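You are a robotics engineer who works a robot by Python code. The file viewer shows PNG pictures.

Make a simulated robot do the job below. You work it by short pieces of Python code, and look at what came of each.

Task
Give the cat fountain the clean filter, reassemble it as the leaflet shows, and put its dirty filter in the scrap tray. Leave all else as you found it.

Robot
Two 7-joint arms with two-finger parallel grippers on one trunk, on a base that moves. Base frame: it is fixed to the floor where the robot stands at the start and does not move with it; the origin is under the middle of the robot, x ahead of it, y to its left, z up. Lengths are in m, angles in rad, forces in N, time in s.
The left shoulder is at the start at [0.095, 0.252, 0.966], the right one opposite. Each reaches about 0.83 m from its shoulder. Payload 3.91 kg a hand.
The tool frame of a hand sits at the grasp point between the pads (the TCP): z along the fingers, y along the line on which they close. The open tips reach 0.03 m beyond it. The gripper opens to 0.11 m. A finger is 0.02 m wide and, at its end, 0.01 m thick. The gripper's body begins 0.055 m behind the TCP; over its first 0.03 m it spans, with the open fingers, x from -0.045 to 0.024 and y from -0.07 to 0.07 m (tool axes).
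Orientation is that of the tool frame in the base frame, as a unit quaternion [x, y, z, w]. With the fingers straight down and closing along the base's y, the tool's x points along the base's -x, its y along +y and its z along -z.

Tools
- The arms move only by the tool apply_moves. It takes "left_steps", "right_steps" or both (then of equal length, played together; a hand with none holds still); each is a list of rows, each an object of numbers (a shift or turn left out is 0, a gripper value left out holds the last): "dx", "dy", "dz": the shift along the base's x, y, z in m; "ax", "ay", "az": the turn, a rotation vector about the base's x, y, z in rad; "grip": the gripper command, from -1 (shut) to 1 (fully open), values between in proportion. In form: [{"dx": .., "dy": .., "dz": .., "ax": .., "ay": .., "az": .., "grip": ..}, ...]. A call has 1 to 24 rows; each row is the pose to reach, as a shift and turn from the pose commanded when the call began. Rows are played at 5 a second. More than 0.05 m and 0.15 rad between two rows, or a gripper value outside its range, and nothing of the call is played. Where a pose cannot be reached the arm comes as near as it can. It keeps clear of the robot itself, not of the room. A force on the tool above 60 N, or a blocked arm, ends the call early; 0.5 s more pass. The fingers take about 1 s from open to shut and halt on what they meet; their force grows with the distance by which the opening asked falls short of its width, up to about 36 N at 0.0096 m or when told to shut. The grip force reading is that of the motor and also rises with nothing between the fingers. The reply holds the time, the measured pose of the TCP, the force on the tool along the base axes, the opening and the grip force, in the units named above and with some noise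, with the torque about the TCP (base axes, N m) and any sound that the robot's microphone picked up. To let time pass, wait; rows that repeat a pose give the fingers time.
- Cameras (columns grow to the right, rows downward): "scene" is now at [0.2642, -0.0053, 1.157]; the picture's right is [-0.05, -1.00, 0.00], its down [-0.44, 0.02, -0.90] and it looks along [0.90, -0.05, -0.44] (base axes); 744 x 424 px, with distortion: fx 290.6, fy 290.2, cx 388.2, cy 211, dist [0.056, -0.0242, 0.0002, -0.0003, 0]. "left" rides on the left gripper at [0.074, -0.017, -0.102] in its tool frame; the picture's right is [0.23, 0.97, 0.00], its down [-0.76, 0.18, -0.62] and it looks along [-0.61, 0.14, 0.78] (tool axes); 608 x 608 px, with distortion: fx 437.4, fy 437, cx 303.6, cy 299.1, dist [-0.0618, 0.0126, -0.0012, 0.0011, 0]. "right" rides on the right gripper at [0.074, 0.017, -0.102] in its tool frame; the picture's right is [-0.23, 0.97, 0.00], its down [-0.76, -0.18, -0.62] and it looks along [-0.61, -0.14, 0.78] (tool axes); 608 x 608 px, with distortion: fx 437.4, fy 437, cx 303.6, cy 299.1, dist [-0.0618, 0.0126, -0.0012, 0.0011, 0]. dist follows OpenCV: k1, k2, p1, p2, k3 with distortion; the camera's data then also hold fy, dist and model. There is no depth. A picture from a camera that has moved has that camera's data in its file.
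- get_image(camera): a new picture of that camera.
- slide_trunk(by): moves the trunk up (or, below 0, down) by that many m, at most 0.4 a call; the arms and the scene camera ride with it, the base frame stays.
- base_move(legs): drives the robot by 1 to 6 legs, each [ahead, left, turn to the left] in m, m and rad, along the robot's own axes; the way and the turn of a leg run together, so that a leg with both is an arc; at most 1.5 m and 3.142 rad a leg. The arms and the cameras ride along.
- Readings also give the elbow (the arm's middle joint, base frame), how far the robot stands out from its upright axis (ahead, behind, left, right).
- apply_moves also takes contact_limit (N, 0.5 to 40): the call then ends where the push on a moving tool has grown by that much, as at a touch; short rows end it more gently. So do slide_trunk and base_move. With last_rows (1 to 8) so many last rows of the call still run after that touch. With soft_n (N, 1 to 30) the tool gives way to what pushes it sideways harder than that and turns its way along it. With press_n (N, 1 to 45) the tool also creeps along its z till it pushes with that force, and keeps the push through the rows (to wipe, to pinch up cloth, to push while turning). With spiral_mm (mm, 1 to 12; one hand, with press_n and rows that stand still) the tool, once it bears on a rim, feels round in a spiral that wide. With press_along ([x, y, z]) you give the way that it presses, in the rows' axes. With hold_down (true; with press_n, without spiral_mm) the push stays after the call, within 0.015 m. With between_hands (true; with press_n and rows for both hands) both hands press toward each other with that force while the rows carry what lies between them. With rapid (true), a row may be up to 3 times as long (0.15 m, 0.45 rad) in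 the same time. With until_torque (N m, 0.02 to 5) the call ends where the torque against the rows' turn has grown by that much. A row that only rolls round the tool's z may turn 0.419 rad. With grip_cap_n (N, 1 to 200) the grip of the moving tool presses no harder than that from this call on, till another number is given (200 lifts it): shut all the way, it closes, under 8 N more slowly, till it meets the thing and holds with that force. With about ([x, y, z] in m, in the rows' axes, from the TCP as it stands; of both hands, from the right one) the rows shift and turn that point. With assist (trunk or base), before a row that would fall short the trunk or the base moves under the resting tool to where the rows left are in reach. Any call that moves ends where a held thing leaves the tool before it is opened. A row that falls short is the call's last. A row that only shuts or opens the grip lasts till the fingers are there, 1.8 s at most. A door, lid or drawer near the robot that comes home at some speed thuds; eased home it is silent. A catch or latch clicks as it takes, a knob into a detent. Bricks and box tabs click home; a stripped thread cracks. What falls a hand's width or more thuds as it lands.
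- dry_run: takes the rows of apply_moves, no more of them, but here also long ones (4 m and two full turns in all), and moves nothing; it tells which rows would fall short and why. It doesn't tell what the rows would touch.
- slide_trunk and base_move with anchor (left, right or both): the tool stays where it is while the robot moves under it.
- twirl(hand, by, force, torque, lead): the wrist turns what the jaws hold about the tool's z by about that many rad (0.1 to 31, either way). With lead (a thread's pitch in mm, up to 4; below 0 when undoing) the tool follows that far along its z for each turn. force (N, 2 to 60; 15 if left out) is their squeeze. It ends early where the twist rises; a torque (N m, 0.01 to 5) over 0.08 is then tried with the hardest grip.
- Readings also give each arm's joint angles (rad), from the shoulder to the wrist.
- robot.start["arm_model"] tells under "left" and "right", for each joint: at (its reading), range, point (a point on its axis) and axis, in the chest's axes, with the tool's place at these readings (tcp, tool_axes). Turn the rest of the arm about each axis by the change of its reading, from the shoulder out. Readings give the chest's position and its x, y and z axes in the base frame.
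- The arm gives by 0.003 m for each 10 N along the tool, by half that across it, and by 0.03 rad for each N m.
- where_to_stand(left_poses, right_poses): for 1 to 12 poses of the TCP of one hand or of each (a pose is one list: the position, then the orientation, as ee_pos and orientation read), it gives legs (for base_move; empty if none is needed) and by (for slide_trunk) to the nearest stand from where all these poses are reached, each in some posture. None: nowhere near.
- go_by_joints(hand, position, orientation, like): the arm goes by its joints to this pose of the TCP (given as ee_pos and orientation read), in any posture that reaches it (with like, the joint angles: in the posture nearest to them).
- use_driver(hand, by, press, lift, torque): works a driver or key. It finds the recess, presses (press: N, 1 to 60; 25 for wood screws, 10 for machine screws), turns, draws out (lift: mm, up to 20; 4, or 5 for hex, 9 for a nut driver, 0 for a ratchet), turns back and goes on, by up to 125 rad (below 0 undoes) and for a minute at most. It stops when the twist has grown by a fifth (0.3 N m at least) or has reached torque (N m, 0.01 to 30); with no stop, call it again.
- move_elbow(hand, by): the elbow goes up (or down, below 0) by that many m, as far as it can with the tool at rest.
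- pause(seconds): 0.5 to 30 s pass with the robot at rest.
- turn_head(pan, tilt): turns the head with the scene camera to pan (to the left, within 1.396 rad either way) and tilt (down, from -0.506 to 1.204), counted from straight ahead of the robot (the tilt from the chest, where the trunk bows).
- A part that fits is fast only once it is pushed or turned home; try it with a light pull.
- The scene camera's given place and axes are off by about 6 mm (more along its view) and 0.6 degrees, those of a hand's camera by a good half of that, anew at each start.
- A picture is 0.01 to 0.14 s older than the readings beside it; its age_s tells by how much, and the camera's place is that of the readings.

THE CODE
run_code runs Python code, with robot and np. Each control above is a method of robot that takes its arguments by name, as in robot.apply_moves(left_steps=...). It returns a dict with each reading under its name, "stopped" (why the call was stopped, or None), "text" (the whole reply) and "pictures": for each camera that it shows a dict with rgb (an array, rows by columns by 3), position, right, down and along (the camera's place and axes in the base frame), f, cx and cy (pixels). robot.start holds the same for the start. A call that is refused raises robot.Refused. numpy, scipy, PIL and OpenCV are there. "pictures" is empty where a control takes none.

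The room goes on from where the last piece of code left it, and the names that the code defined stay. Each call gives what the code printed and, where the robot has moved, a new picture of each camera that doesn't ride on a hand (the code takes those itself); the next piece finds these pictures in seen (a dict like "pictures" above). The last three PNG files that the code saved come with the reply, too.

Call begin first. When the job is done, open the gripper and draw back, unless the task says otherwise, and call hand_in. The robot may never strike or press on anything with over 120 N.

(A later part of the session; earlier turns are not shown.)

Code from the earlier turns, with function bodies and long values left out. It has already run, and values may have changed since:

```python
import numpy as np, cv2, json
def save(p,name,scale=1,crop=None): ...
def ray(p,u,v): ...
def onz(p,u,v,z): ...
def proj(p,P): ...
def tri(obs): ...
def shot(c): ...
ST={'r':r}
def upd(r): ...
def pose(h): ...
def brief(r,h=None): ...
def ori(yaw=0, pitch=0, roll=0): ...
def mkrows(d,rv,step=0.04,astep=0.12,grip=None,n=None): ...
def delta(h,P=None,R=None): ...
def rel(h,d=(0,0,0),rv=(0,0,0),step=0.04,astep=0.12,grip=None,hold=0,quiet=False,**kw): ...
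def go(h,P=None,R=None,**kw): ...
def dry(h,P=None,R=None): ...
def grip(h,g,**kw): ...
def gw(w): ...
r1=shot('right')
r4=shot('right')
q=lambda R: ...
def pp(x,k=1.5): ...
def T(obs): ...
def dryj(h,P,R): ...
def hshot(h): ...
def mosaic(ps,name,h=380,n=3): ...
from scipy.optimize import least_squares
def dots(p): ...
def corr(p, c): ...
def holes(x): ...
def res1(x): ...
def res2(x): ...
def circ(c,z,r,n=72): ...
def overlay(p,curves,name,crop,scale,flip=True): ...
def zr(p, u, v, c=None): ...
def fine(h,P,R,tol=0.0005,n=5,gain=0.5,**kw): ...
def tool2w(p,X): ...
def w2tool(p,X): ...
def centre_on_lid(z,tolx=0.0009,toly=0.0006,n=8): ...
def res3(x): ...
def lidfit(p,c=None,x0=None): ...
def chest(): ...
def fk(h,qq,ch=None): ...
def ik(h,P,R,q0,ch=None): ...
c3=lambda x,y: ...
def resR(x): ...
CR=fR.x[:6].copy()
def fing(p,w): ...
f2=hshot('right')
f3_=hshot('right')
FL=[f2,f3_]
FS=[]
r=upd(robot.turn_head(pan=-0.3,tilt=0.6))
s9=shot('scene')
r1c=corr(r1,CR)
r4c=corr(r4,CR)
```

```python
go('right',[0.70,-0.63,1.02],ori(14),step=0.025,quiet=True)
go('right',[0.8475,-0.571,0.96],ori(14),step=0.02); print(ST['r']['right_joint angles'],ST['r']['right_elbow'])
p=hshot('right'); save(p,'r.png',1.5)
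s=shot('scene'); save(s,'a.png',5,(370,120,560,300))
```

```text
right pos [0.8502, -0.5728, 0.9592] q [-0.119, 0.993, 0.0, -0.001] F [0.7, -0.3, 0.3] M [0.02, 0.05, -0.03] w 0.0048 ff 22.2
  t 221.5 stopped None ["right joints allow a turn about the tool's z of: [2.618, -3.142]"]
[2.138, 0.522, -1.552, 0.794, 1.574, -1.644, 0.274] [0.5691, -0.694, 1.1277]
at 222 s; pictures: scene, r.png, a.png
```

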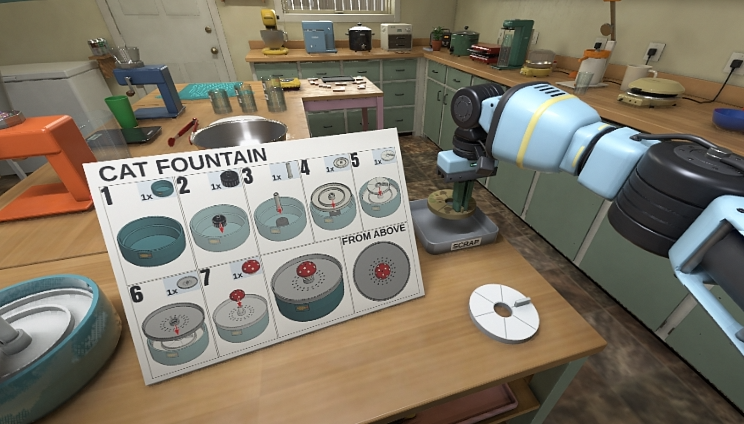

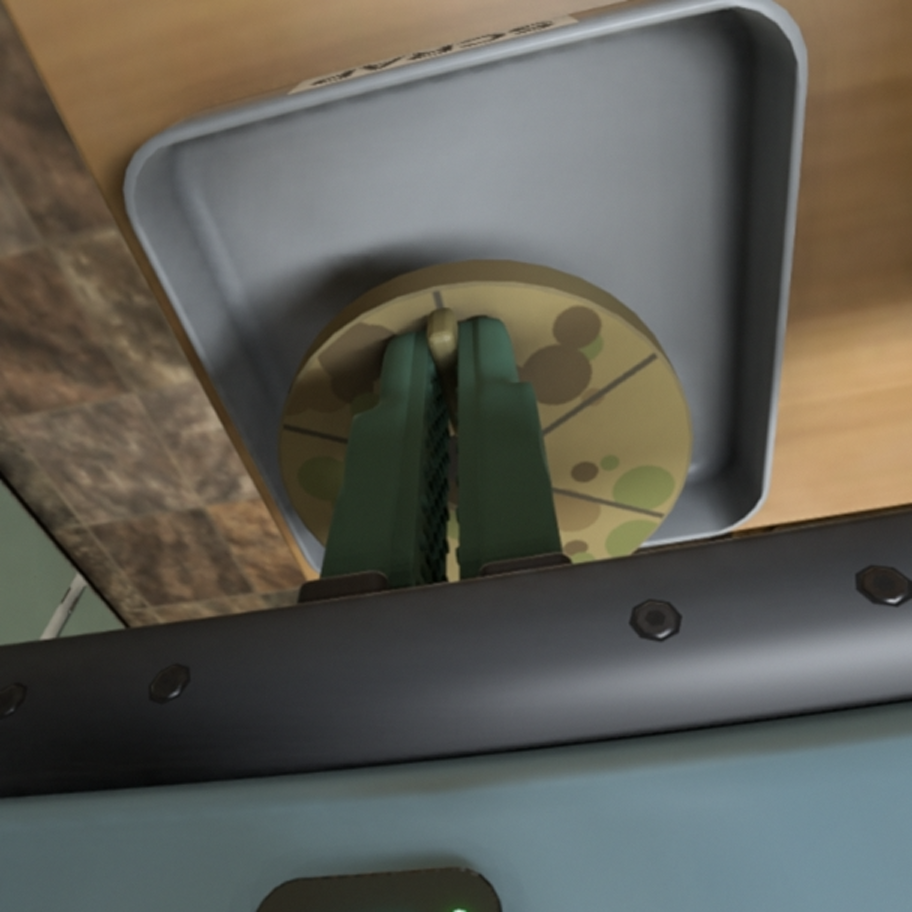

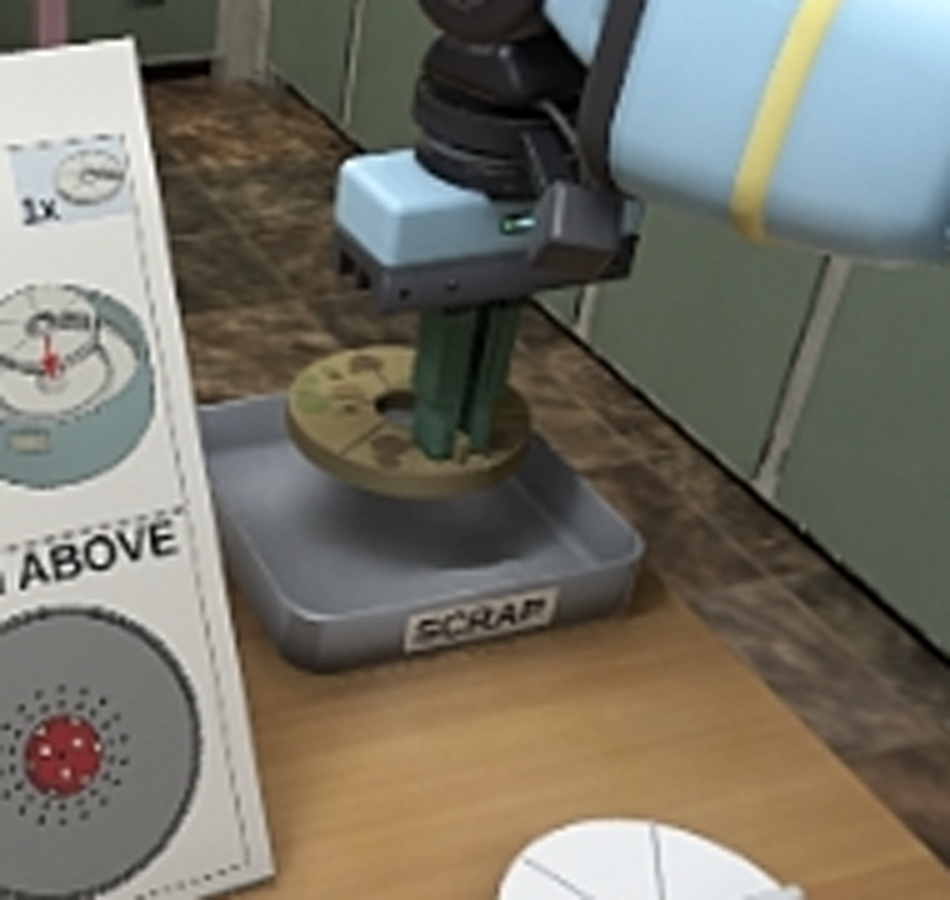

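```python
go('right',[0.8475,-0.569,0.92],ori(14),step=0.006,contact_limit=3)
r=rel('right',[0,0,-0.022],step=0.0015,contact_limit=2)
p=hshot('right'); brief(ST['r'],'right'); save(p,'r.png',1.5)
```

```text
right pos [0.8466, -0.5691, 0.9218] q [-0.123, 0.992, 0.0, -0.001] F [0.4, 0.2, 0.1] M [-0.01, 0.0, 0.02] w 0.0048 ff 21.8
  t 224.0 stopped None ["right joints allow a turn about the tool's z of: [2.618, -3.142]"]
right pos [0.848, -0.5675, 0.9073] q [-0.123, 0.992, 0.0, 0.0] F [-0.3, 0.2, 0.9] M [-0.01, -0.03, 0.01] w 0.0048 ff 21.4
  t 226.8 stopped stopped in row 11 (right hand): the force on the tool changed by as much as was asked; the commanded pose now lies on the row's line, as far along as the tool got ["right joints allow a turn about the tool's z of: [2.618, -3.142]", "stopped in row 11 (right hand): the force on the tool changed by as much as was asked; the commanded pose now lies on the row's line, as far along as the tool got"]
right pos [0.848, -0.5675, 0.9073] q [-0.123, 0.992, 0.0, 0.0] F [0.3, 0.9, 0.6] M [-0.04, -0.03, -0.01] w 0.0048 ff 21.7
  t 227.3 stopped None []
at 227 s; pictures: scene, r.png
```

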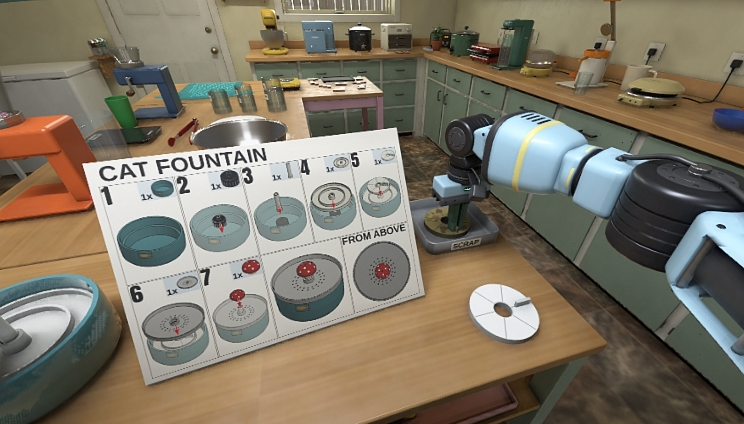

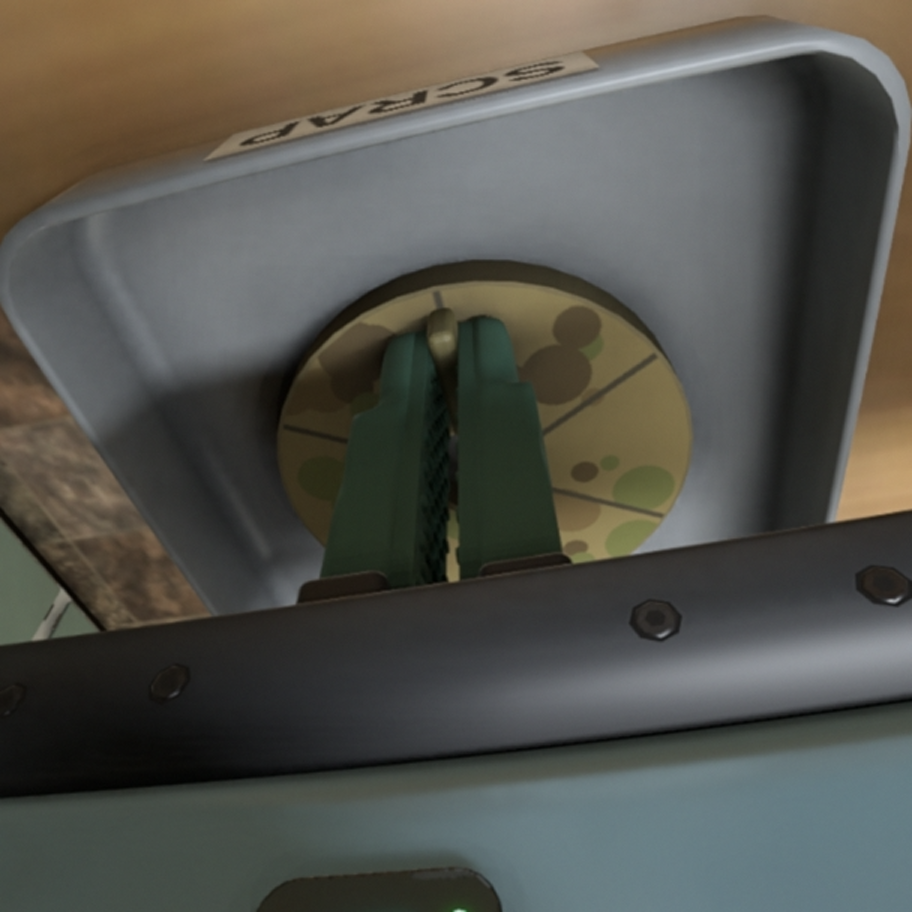

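```python
r=upd(robot.apply_moves(right_steps=[{'grip':gw(w)} for w in (0.006,0.01,0.016,0.024,0.03)])); brief(r,'right')
rel('right',[0,0,0.06],step=0.015)
p=hshot('right'); save(p,'r.png')
print(onz(r1c,pp(397),pp(305),0.870),onz(r1c,pp(316),pp(346),0.870))
go('right',[0.72,-0.61,1.0],ori(14),step=0.03,quiet=True)
KV=[]
for P,R in [([0.63,-0.60,0.98],ori(20)),([0.637,-0.62,0.975],ori(95))]:
    dry('right',P,R)
    go('right',P,R,step=0.03,grip=gw(0.07)); KV.append(hshot('right'))
for i in (0,1): save(KV[i]['rgb'][:380,130:510].copy(),f'r{i}.png',3)
```

```text
right pos [0.8476, -0.5676, 0.9072] q [-0.123, 0.992, 0.0, 0.0] F [-1.0, -0.1, 0.1] M [0.01, 0.0, 0.02] w 0.0302 ff 0.1
  t 228.6 stopped None ["right joints allow a turn about the tool's z of: [2.618, -3.142]"]
right pos [0.8473, -0.5684, 0.9689] q [-0.124, 0.992, 0.0, 0.0] F [0.7, 0.5, 0.1] M [-0.01, -0.01, 0.0] w 0.0302 ff 0.1
  t 229.8 stopped None ["right joints allow a turn about the tool's z of: [2.618, -3.142]"]
[ 0.63132512 -0.59822476  0.87      ] [ 0.64522548 -0.65100136  0.87      ]
right [0.63, -0.6, 0.98] every row is in reach
right pos [0.6304, -0.5975, 0.979] q [-0.172, 0.985, -0.002, 0.0] F [0.9, -0.3, 0.4] M [-0.02, 0.0, -0.03] w 0.0699 ff 0.0
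  t 233.1 stopped None ["right joints allow a turn about the tool's z of: [2.094, -3.665]"]
right [0.637, -0.62, 0.975] every row is in reach
right pos [0.6377, -0.6209, 0.9755] q [0.738, -0.674, -0.001, 0.002] F [0.1, -0.5, 0.2] M [-0.04, -0.02, 0.0] w 0.0699 ff 0.0
  t 236.1 stopped None ["right joints allow a turn about the tool's z of: [3.491, -2.443]"]
at 237 s; pictures: scene, r.png, r0.png, r1.png
```

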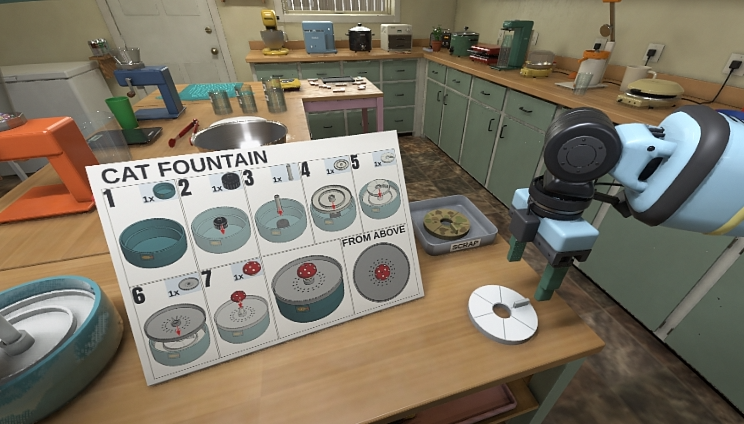

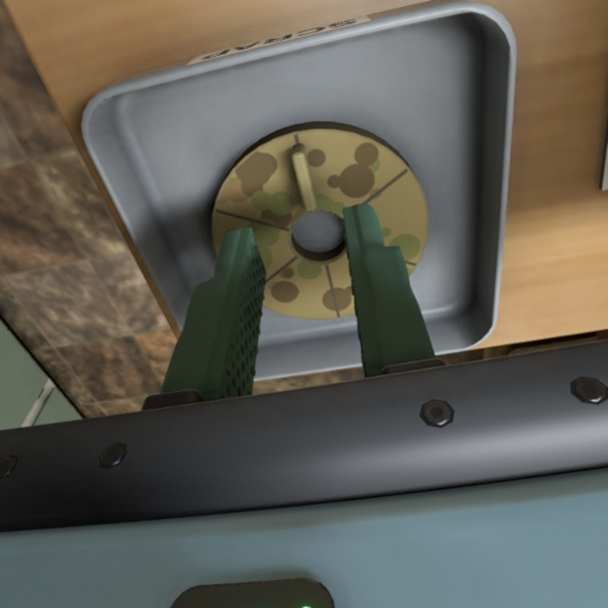

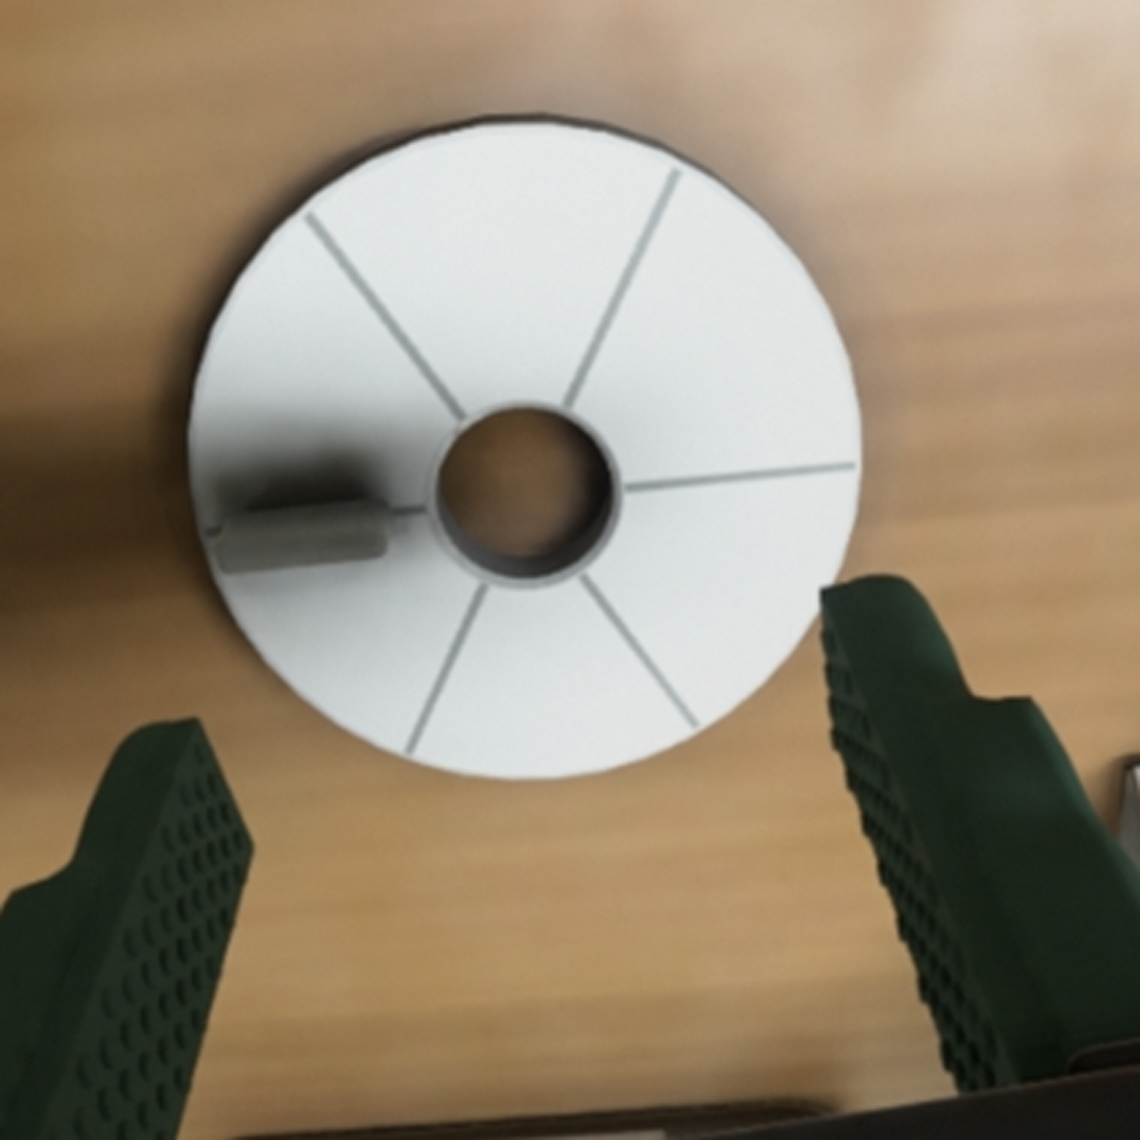

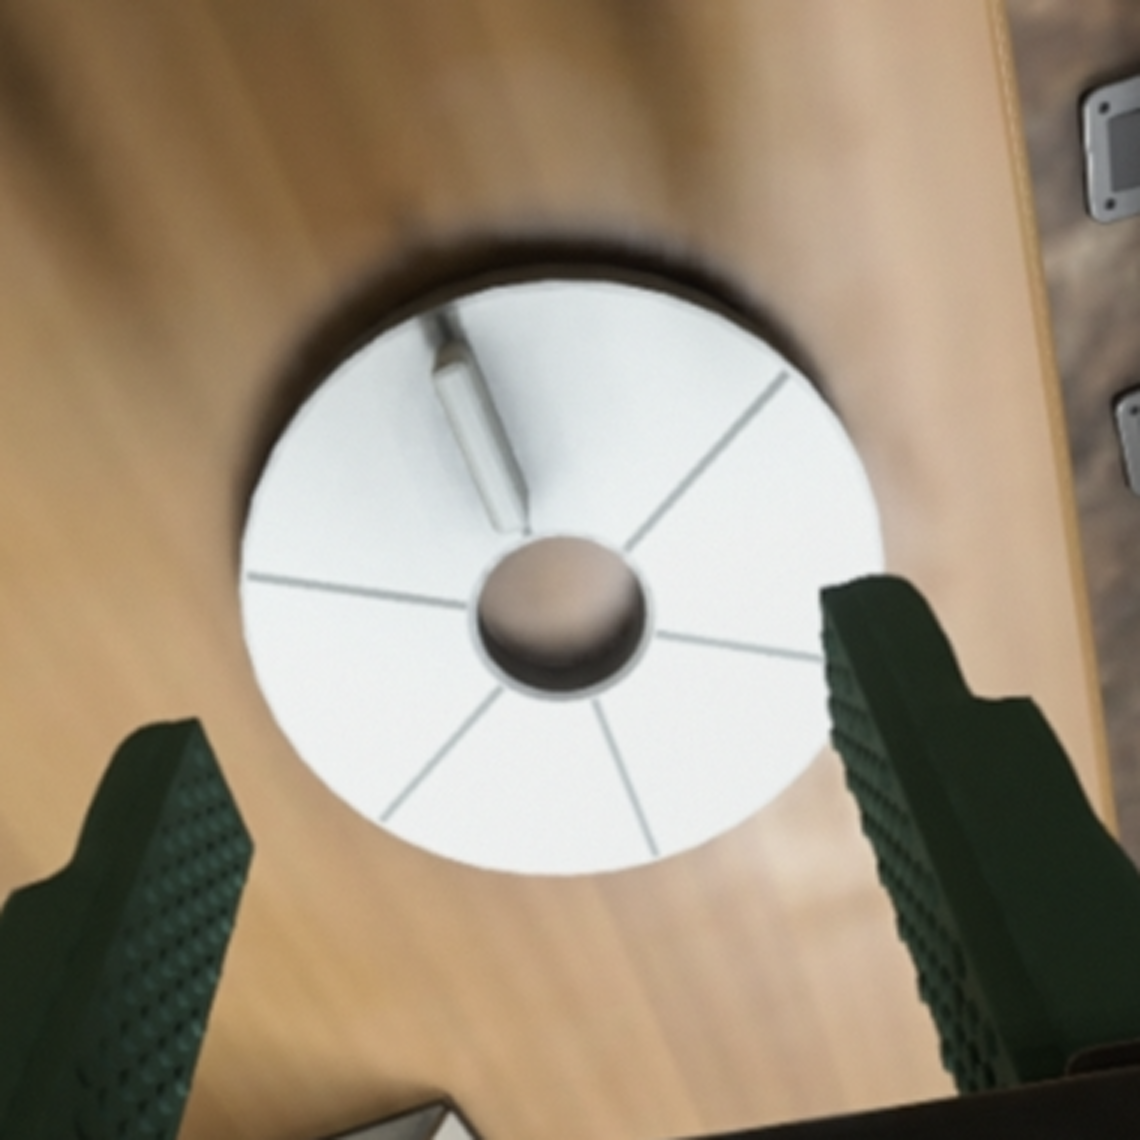

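```python
def filtfit(p,pts,x0,r=0.0530):
    # pts: {spoke index (0 = tab, counted anticlockwise from above): pixel of outer end}
    pc=corr(p,CR)
    def res(x):
        return np.concatenate([proj(pc,[x[0]+r*np.cos(x[3]+k*np.pi/3),x[1]+r*np.sin(x[3]+k*np.pi/3),x[2]])[0]-uv for k,uv in pts.items()])
    f=least_squares(res,x0,x_scale=0.001); return f.x,np.round(abs(f.fun).max(),2)
x0=[0.631,-0.598,0.87,np.radians(-75)]
a=filtfit(KV[0],{0:c3(205,532),5:c3(307,214),4:c3(677,170),3:c3(855,465),2:c3(696,726),1:c3(409,753)},x0)
b=filtfit(KV[1],{5:c3(787,373),3:c3(657,857),2:c3(383,819),1:c3(248,576)},x0)
print(a,np.degrees(a[0][3]),b,np.degrees(b[0][3]))
K=b[0]; ang=(a[0][3]+b[0][3])/2; RK=ori(180+np.degrees(ang))
PK=np.array([K[0]+0.0348*np.cos(ang),K[1]+0.0348*np.sin(ang),0.935]); print(PK)
go('right',PK,RK,step=0.015,grip=gw(0.024),hold=2)
go('right',[PK[0],PK[1],0.908],RK,step=0.004,contact_limit=3)
k0=hshot('right')
overlay(corr(k0,CR),[np.array([tool2w(k0,[x,0.001,k0['tcp'][2]-0.8845]) for x in np.linspace(-0.01,0.01,9)])],'r.png',(190,130,430,380),4,flip=False);
```

```text
(array([ 0.63113674, -0.59911744,  0.87329637, -1.34910071]), np.float64(0.52)) -77.29777680041762 (array([ 0.63307867, -0.59927744,  0.87519206, -1.34759253]), np.float64(0.5)) -77.21136454475446
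[ 0.64075623 -0.63321996  0.935     ]
right pos [0.6402, -0.6334, 0.9345] q [0.78, -0.626, 0.0, -0.002] F [-1.0, -0.3, -0.1] M [-0.02, 0.0, 0.0] w 0.0238 ff 0.3
  t 238.1 stopped None ["right joints allow a turn about the tool's z of: [3.665, -2.269]"]
right pos [0.6402, -0.6324, 0.9096] q [0.78, -0.626, 0.001, -0.001] F [0.2, -0.1, 0.7] M [0.01, 0.0, 0.01] w 0.0238 ff 0.1
  t 240.0 stopped None ["right joints allow a turn about the tool's z of: [3.665, -2.269]"]
at 240 s; pictures: scene, r.png
```

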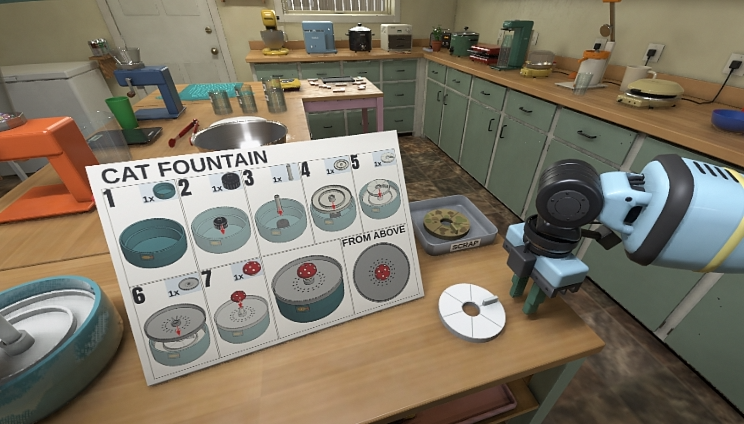

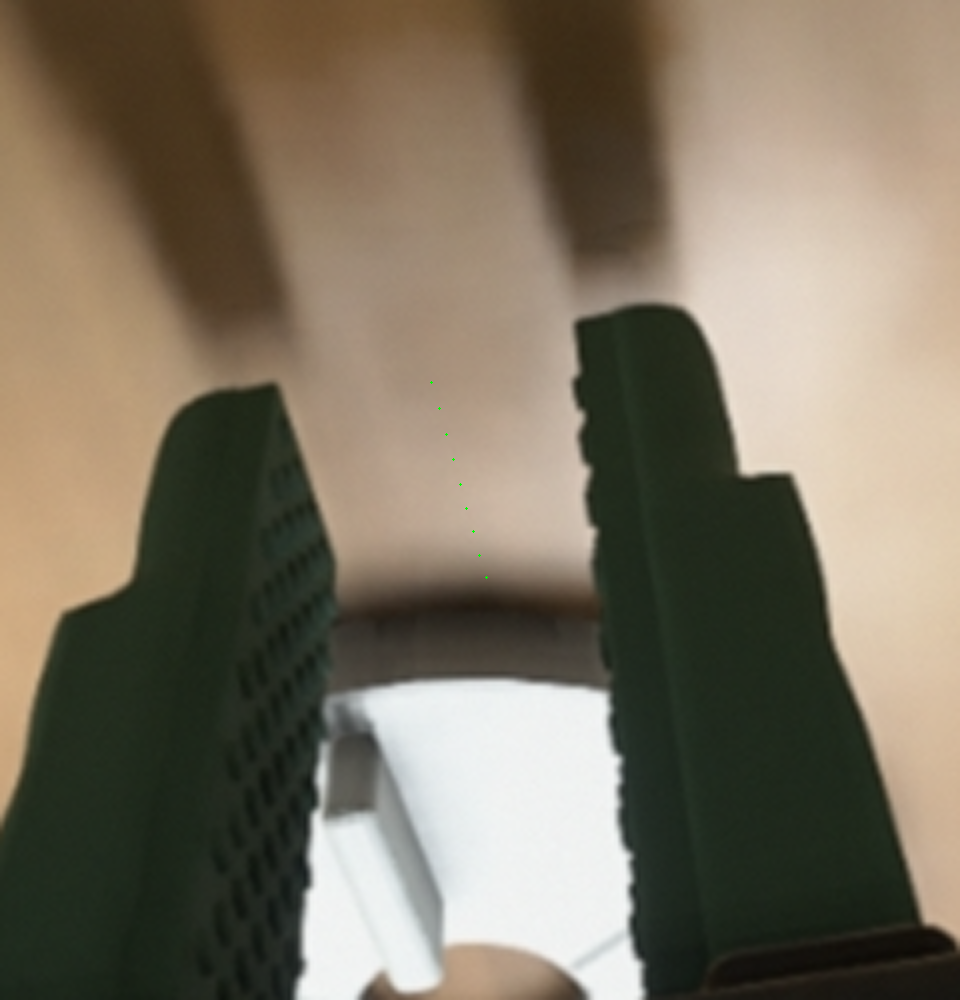

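```python
rel('right',[0,0,0.05],step=0.015)
go('right',[0.637,-0.585,0.96],RK,step=0.02,grip=gw(0.07),hold=1)
k1=hshot('right'); sA=shot('scene')
upd(robot.pause(seconds=2))
k2=hshot('right'); sB=shot('scene')
print(np.abs(k1['rgb'].astype(int)-k2['rgb']).mean())
save(k1['rgb'][:380,130:510].copy(),'r0.png',1.5)
save(k2['rgb'][:380,130:510].copy(),'r1.png',3)
```

```text
right pos [0.6408, -0.6331, 0.959] q [0.78, -0.626, 0.0, -0.002] F [-0.3, 0.4, -0.1] M [0.0, 0.0, 0.0] w 0.0238 ff 0.0
  t 241.6 stopped None ["right joints allow a turn about the tool's z of: [3.665, -2.269]"]
right pos [0.6383, -0.5851, 0.9599] q [0.783, -0.622, -0.002, 0.005] F [0.3, 0.6, -0.7] M [0.01, 0.0, 0.03] w 0.0693 ff 0.1
  t 242.6 stopped None ["right joints allow a turn about the tool's z of: [3.665, -2.269]"]
14.518708881578947
at 246 s; pictures: scene, r0.png, r1.png
```

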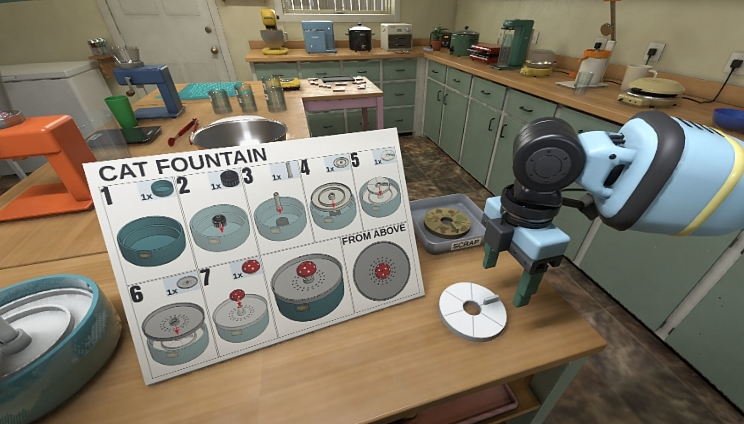

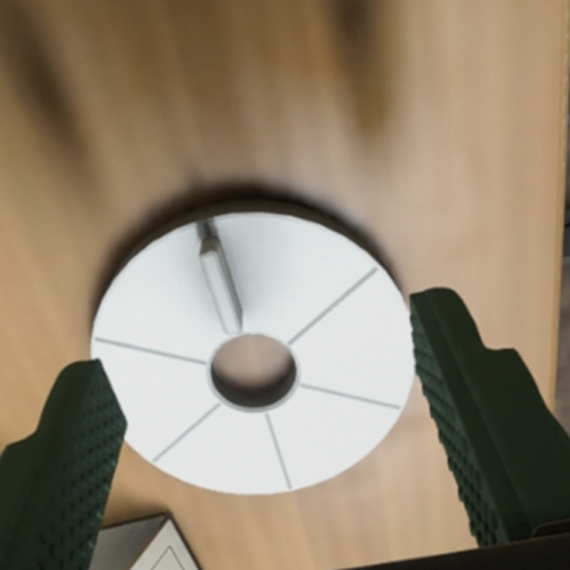

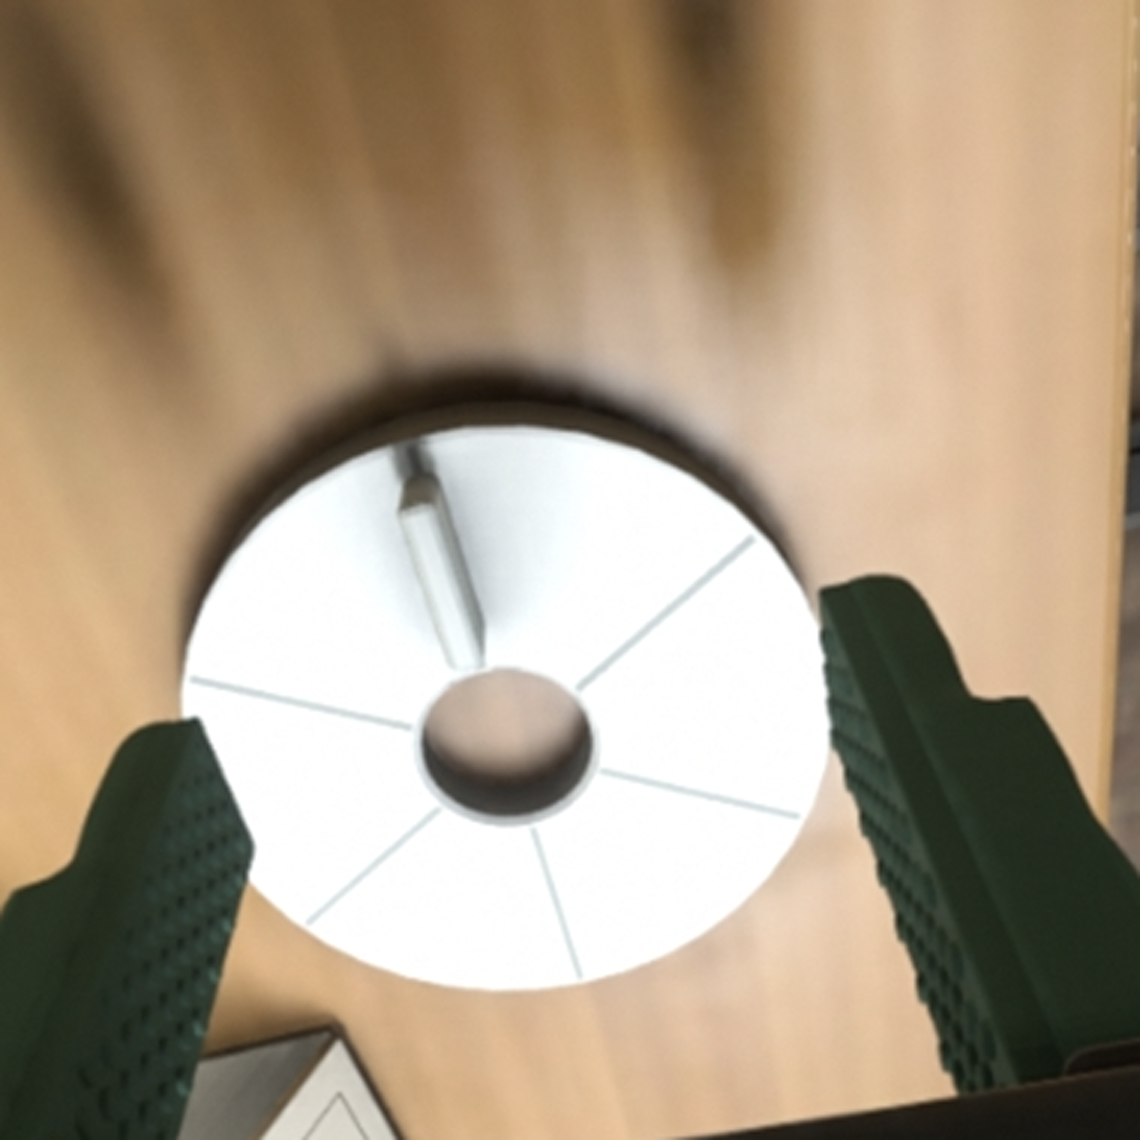

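```python
b=filtfit(k2,{5:c3(753,538),4:c3(800,817),3:c3(581,978),2:c3(307,923),1:c3(191,680)},[0.64,-0.55,0.875,ang]); print(b,np.degrees(b[0][3]))
K=b[0]; ang=K[3]; RK=ori(180+np.degrees(ang))
PK=np.array([K[0]+0.0348*np.cos(ang),K[1]+0.0348*np.sin(ang),0.925]); print(PK)
go('right',PK,RK,step=0.012,grip=gw(0.024),hold=2)
k0=hshot('right')
overlay(corr(k0,CR),[np.array([tool2w(k0,[x,0.001,k0['tcp'][2]-0.887]) for x in np.linspace(-0.01,0.01,9)])],'r.png',(190,130,430,380),4,flip=False);
```

```text
(array([ 0.63881988, -0.54887713,  0.87498516, -1.31302191]), np.float64(0.15)) -75.2306141086979
[ 0.64769141 -0.58252733  0.925     ]
right pos [0.6477, -0.5828, 0.9234] q [0.791, -0.612, 0.002, -0.001] F [0.1, 0.5, 0.2] M [0.0, 0.01, 0.03] w 0.0239 ff 0.0
  t 247.2 stopped None ["right joints allow a turn about the tool's z of: [3.665, -2.269]"]
at 248 s; pictures: scene, r.png
```

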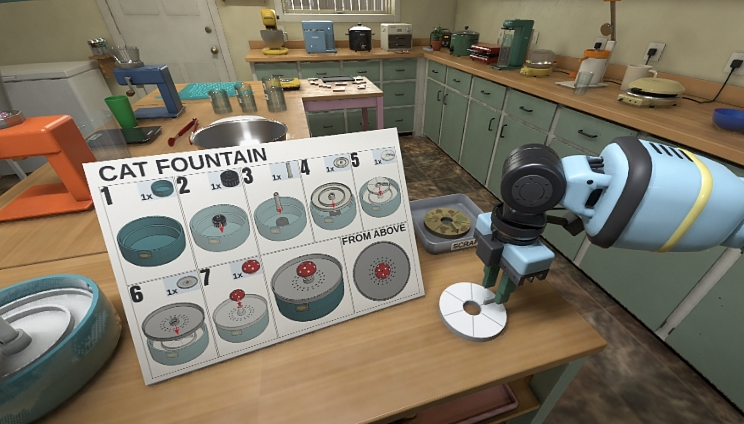

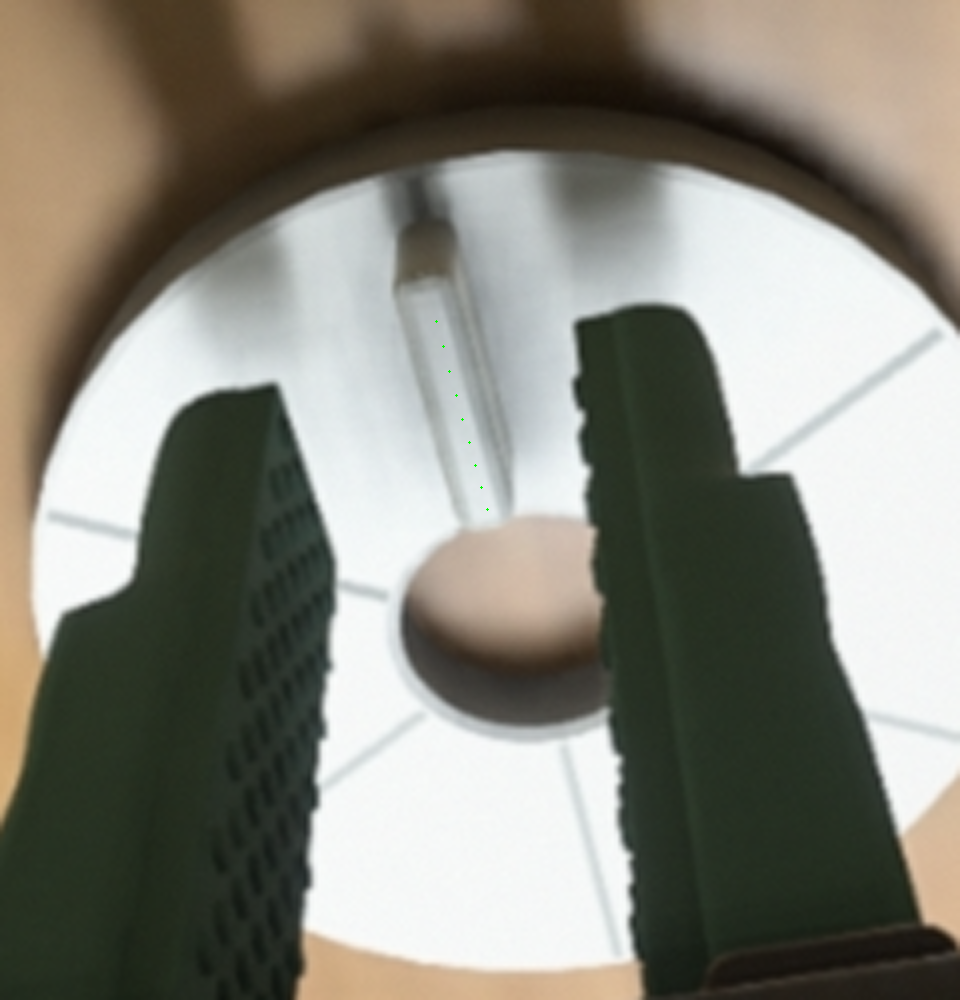

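```python
rel('right',[0,0,-0.012],step=0.003,contact_limit=3)
r=rel('right',[0,0,-0.013],step=0.001,contact_limit=2.5)
r=rel('right',[0,0,0.0015],hold=1)
k3=hshot('right')
overlay(corr(k3,CR),[np.array([tool2w(k3,[x,0.001,k3['tcp'][2]-0.887]) for x in np.linspace(-0.01,0.01,9)])],'r.png',(190,130,430,380),4,flip=False);
```

```text
right pos [0.648, -0.5827, 0.9132] q [0.791, -0.612, 0.002, -0.001] F [0.2, -0.4, 0.4] M [0.03, -0.01, -0.02] w 0.0239 ff 0.1
  t 248.9 stopped None ["right joints allow a turn about the tool's z of: [3.665, -2.269]"]
right pos [0.6482, -0.5826, 0.9026] q [0.791, -0.612, 0.002, -0.001] F [-0.1, -0.5, -1.1] M [-0.02, 0.01, 0.0] w 0.0239 ff 0.0
  t 252.2 stopped stopped in row 13 (right hand): the force on the tool changed by as much as was asked; the commanded pose now lies on the row's line, as far along as the tool got ["right joints allow a turn about the tool's z of: [3.665, -2.269]", "stopped in row 13 (right hand): the force on the tool changed by as much as was asked; the commanded pose now lies on the row's line, as far along as the tool got"]
right pos [0.6476, -0.582, 0.9032] q [0.791, -0.612, 0.002, -0.001] F [0.0, -1.1, -0.3] M [-0.02, -0.03, 0.01] w 0.0239 ff 0.0
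  t 252.7 stopped None ["right joints allow a turn about the tool's z of: [3.665, -2.269]"]
at 253 s; pictures: scene, r.png
```

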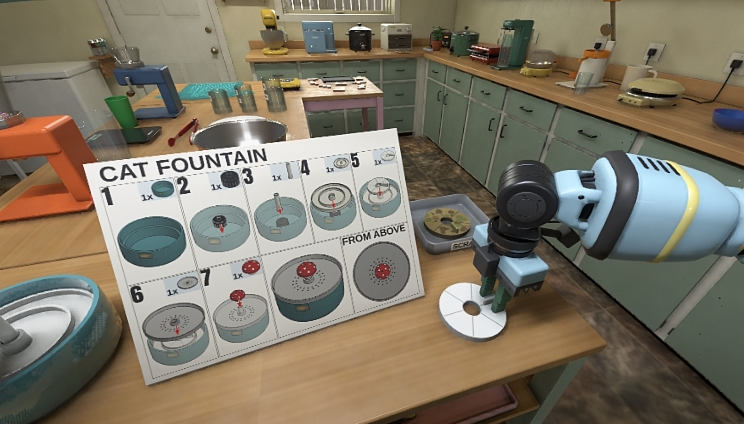

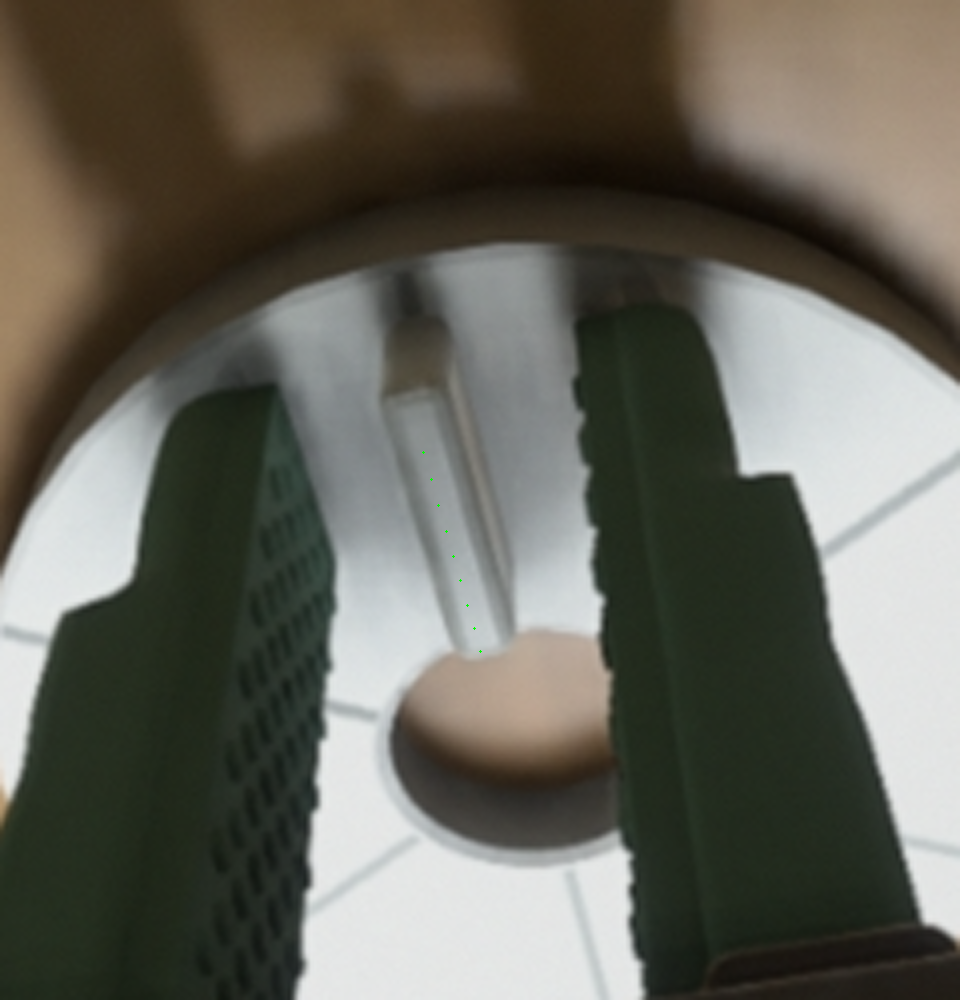

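```python
grip('right',gw(0.012))
grip('right',-1,grip_cap_n=25)
k4=hshot('right'); brief(ST['r'],'right')
rel('right',[0,0,0.01],step=0.003,quiet=True)
rel('right',[0,0,0.07],step=0.015)
k5=hshot('right')
save(k5['rgb'][130:400,170:480].copy(),'r0.png',4)
save(FL[-1]['rgb'][130:400,170:480].copy(),'r1.png',4)
```

```text
right pos [0.6477, -0.5821, 0.9033] q [0.791, -0.612, 0.002, -0.001] F [-0.3, -0.5, 0.2] M [0.01, 0.0, -0.02] w 0.0119 ff 0.1
  t 253.8 stopped None ["right joints allow a turn about the tool's z of: [3.665, -2.269]"]
right pos [0.6478, -0.5819, 0.9032] q [0.791, -0.612, 0.002, -0.001] F [0.4, 0.4, 0.3] M [-0.01, 0.03, 0.0] w 0.0049 ff 22.2
  t 254.8 stopped None ["right joints allow a turn about the tool's z of: [3.665, -2.269]"]
right pos [0.6478, -0.5819, 0.9032] q [0.791, -0.612, 0.002, -0.001] F [-0.2, 0.9, 0.3] M [0.0, 0.0, 0.03] w 0.0049 ff 22.2
  t 255.3 stopped None []
right pos [0.6485, -0.5828, 0.9842] q [0.791, -0.612, 0.002, -0.001] F [-0.3, -0.1, -0.6] M [0.0, 0.0, 0.01] w 0.0049 ff 22.4
  t 257.9 stopped None ["right joints allow a turn about the tool's z of: [3.665, -2.269]"]
at 258 s; pictures: scene, r0.png, r1.png
```

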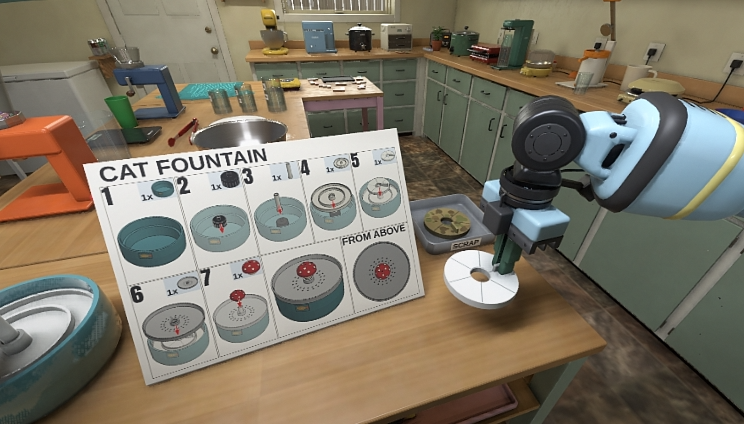

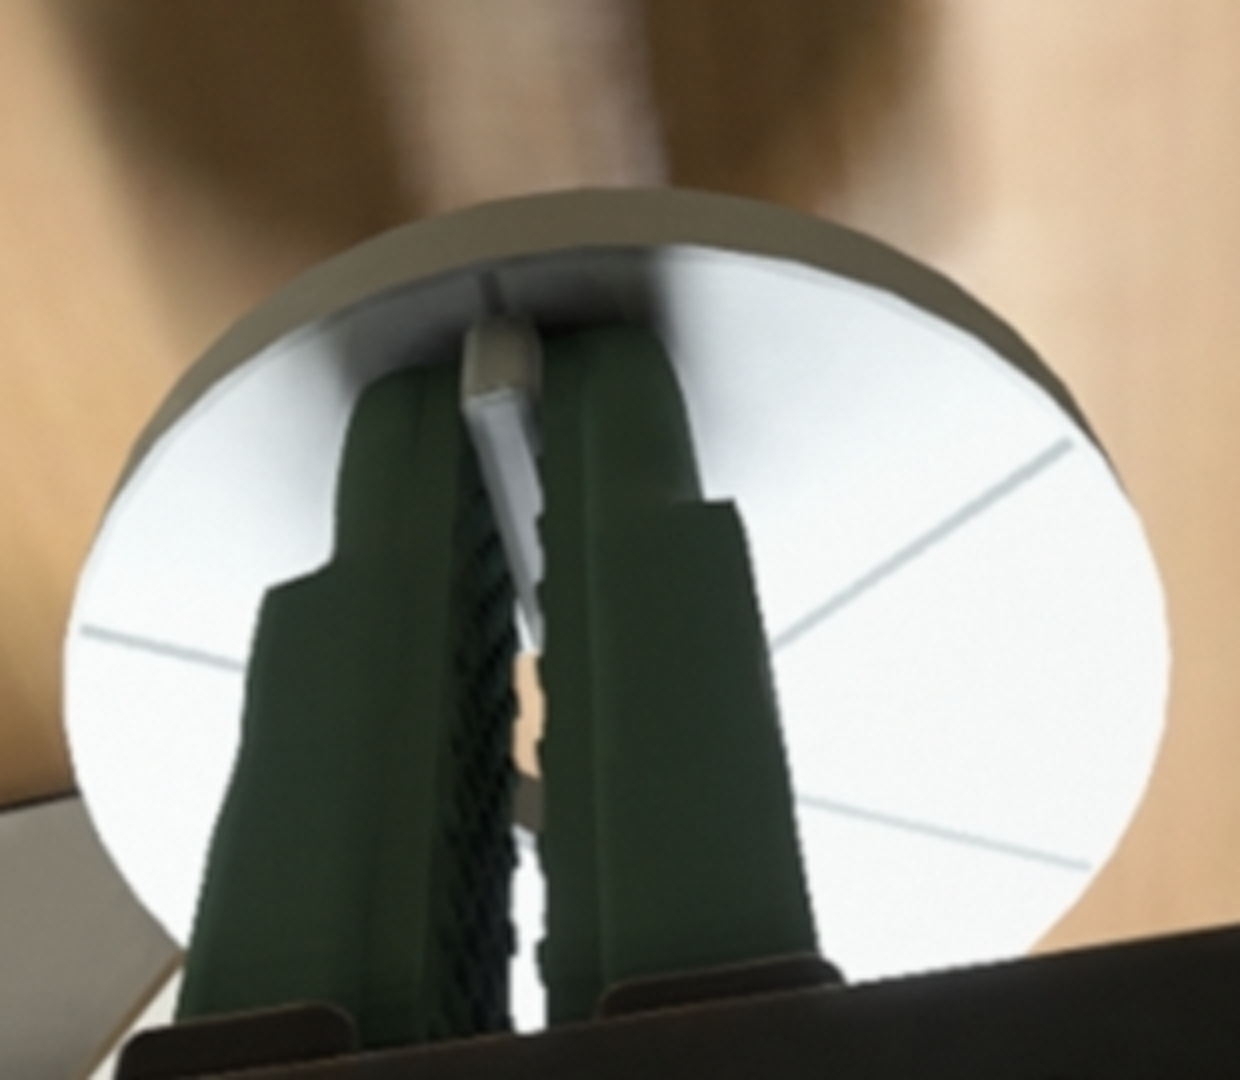

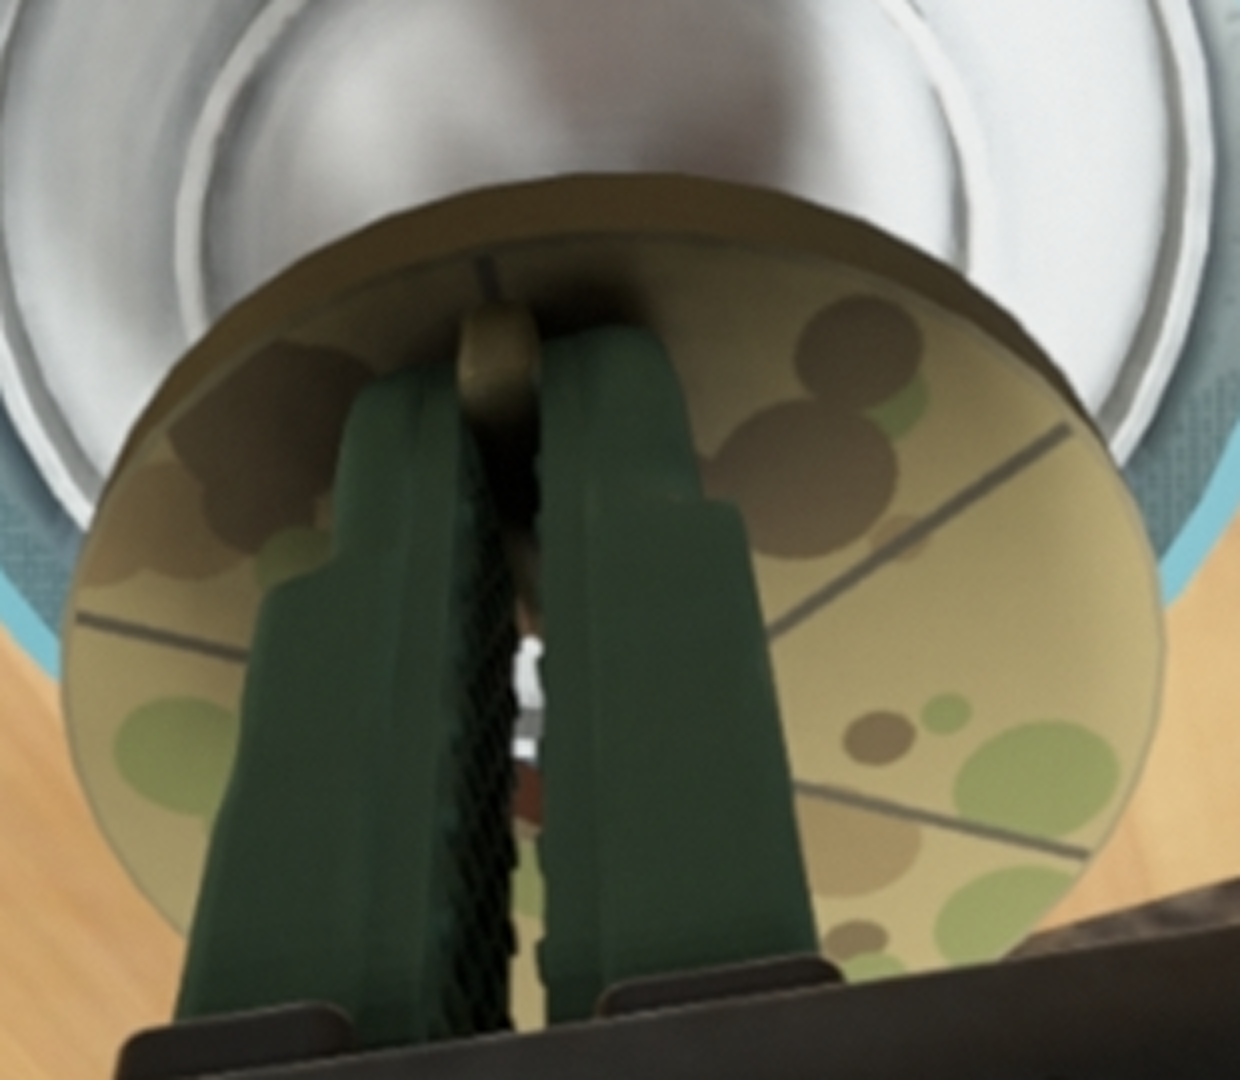

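```python
c4=lambda x,y:(170+pp(x,4),130+pp(y,4))
def inhand(p,pts):
    yaw=np.arctan2(*p['R'].apply([1,0,0])[[1,0]]); c0=tool2w(p,[-0.035,0,0.03])
    x,e=filtfit(p,pts,[*c0,yaw]); return w2tool(p,x[:3]),np.degrees(x[3]-yaw),e
HC=inhand(k5,{0:c4(486,272),5:c4(1072,440),4:c4(1089,866),1:c4(81,629)})
HD=inhand(FL[-1],{0:c4(483,257),5:c4(1070,427),4:c4(1089,855),1:c4(76,617)})
print(HC,HD)
go('right',[0.60,-0.62,1.07],ori(60),step=0.025)
r=upd(robot.base_move(legs=[[0.0,0.52,0]]));print(r['text'])
r=upd(robot.turn_head(pan=-0.15,tilt=0.6))
```

```text
(array([-0.0369541 ,  0.00199949,  0.03040483]), np.float64(-0.38546586089929274), np.float64(0.82)) (array([-0.0342235 , -0.00041225,  0.03012804]), np.float64(-0.5501064012579676), np.float64(0.33))
right pos [0.5991, -0.6215, 1.0682] q [-0.502, 0.865, 0.002, 0.0] F [0.2, 0.7, -0.5] M [-0.01, 0.0, -0.02] w 0.0049 ff 22.3
  t 260.3 stopped None ["right joints allow a turn about the tool's z of: [2.793, -3.142]"]
time_s: 265.3
left_ee_pos: [0.3552, 0.5988, 1.0998]
left_orientation: [-0.121, 0.993, 0.002, 0.001]
left_force: [0.2, -0.1, -2.1]
left_moment: [-0.01, 0.02, 0.0]
left_grip_width: 0.0288
left_finger_force: 24.4
left_joint angles: [2.553, 1.121, -1.649, 1.745, 1.838, -1.883, 0.661]
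left_elbow: [0.0778, 0.6908, 1.1895]
right_ee_pos: [0.4728, -0.1027, 1.0688]
right_orientation: [-0.502, 0.865, 0.002, -0.001]
right_force: [-0.7, -0.5, -1.0]
right_moment: [-0.01, 0.03, 0.02]
right_grip_width: 0.0049
right_finger_force: 22.1
right_joint angles: [2.344, 1.147, -1.419, 2.033, 1.861, -1.871, 0.126]
right_elbow: [0.3355, -0.3601, 1.1625]
trunk travel left (down, up): [-0.376, 0.138]
robot x, y, heading: [-0.0109, 0.1147, 0.231]
stands out: [0.521, 0.299, 0.607, 0.613]
chest position: [0.0376, 0.1269, 1.1215]
chest axes: [[0.8514, 0.2048, -0.4829], [-0.2341, 0.9722, -0.0003], [0.4694, 0.1133, 0.8757]]
head pan, tilt: [-0.3, 0.6]
at 266 s; pictures: scene
```

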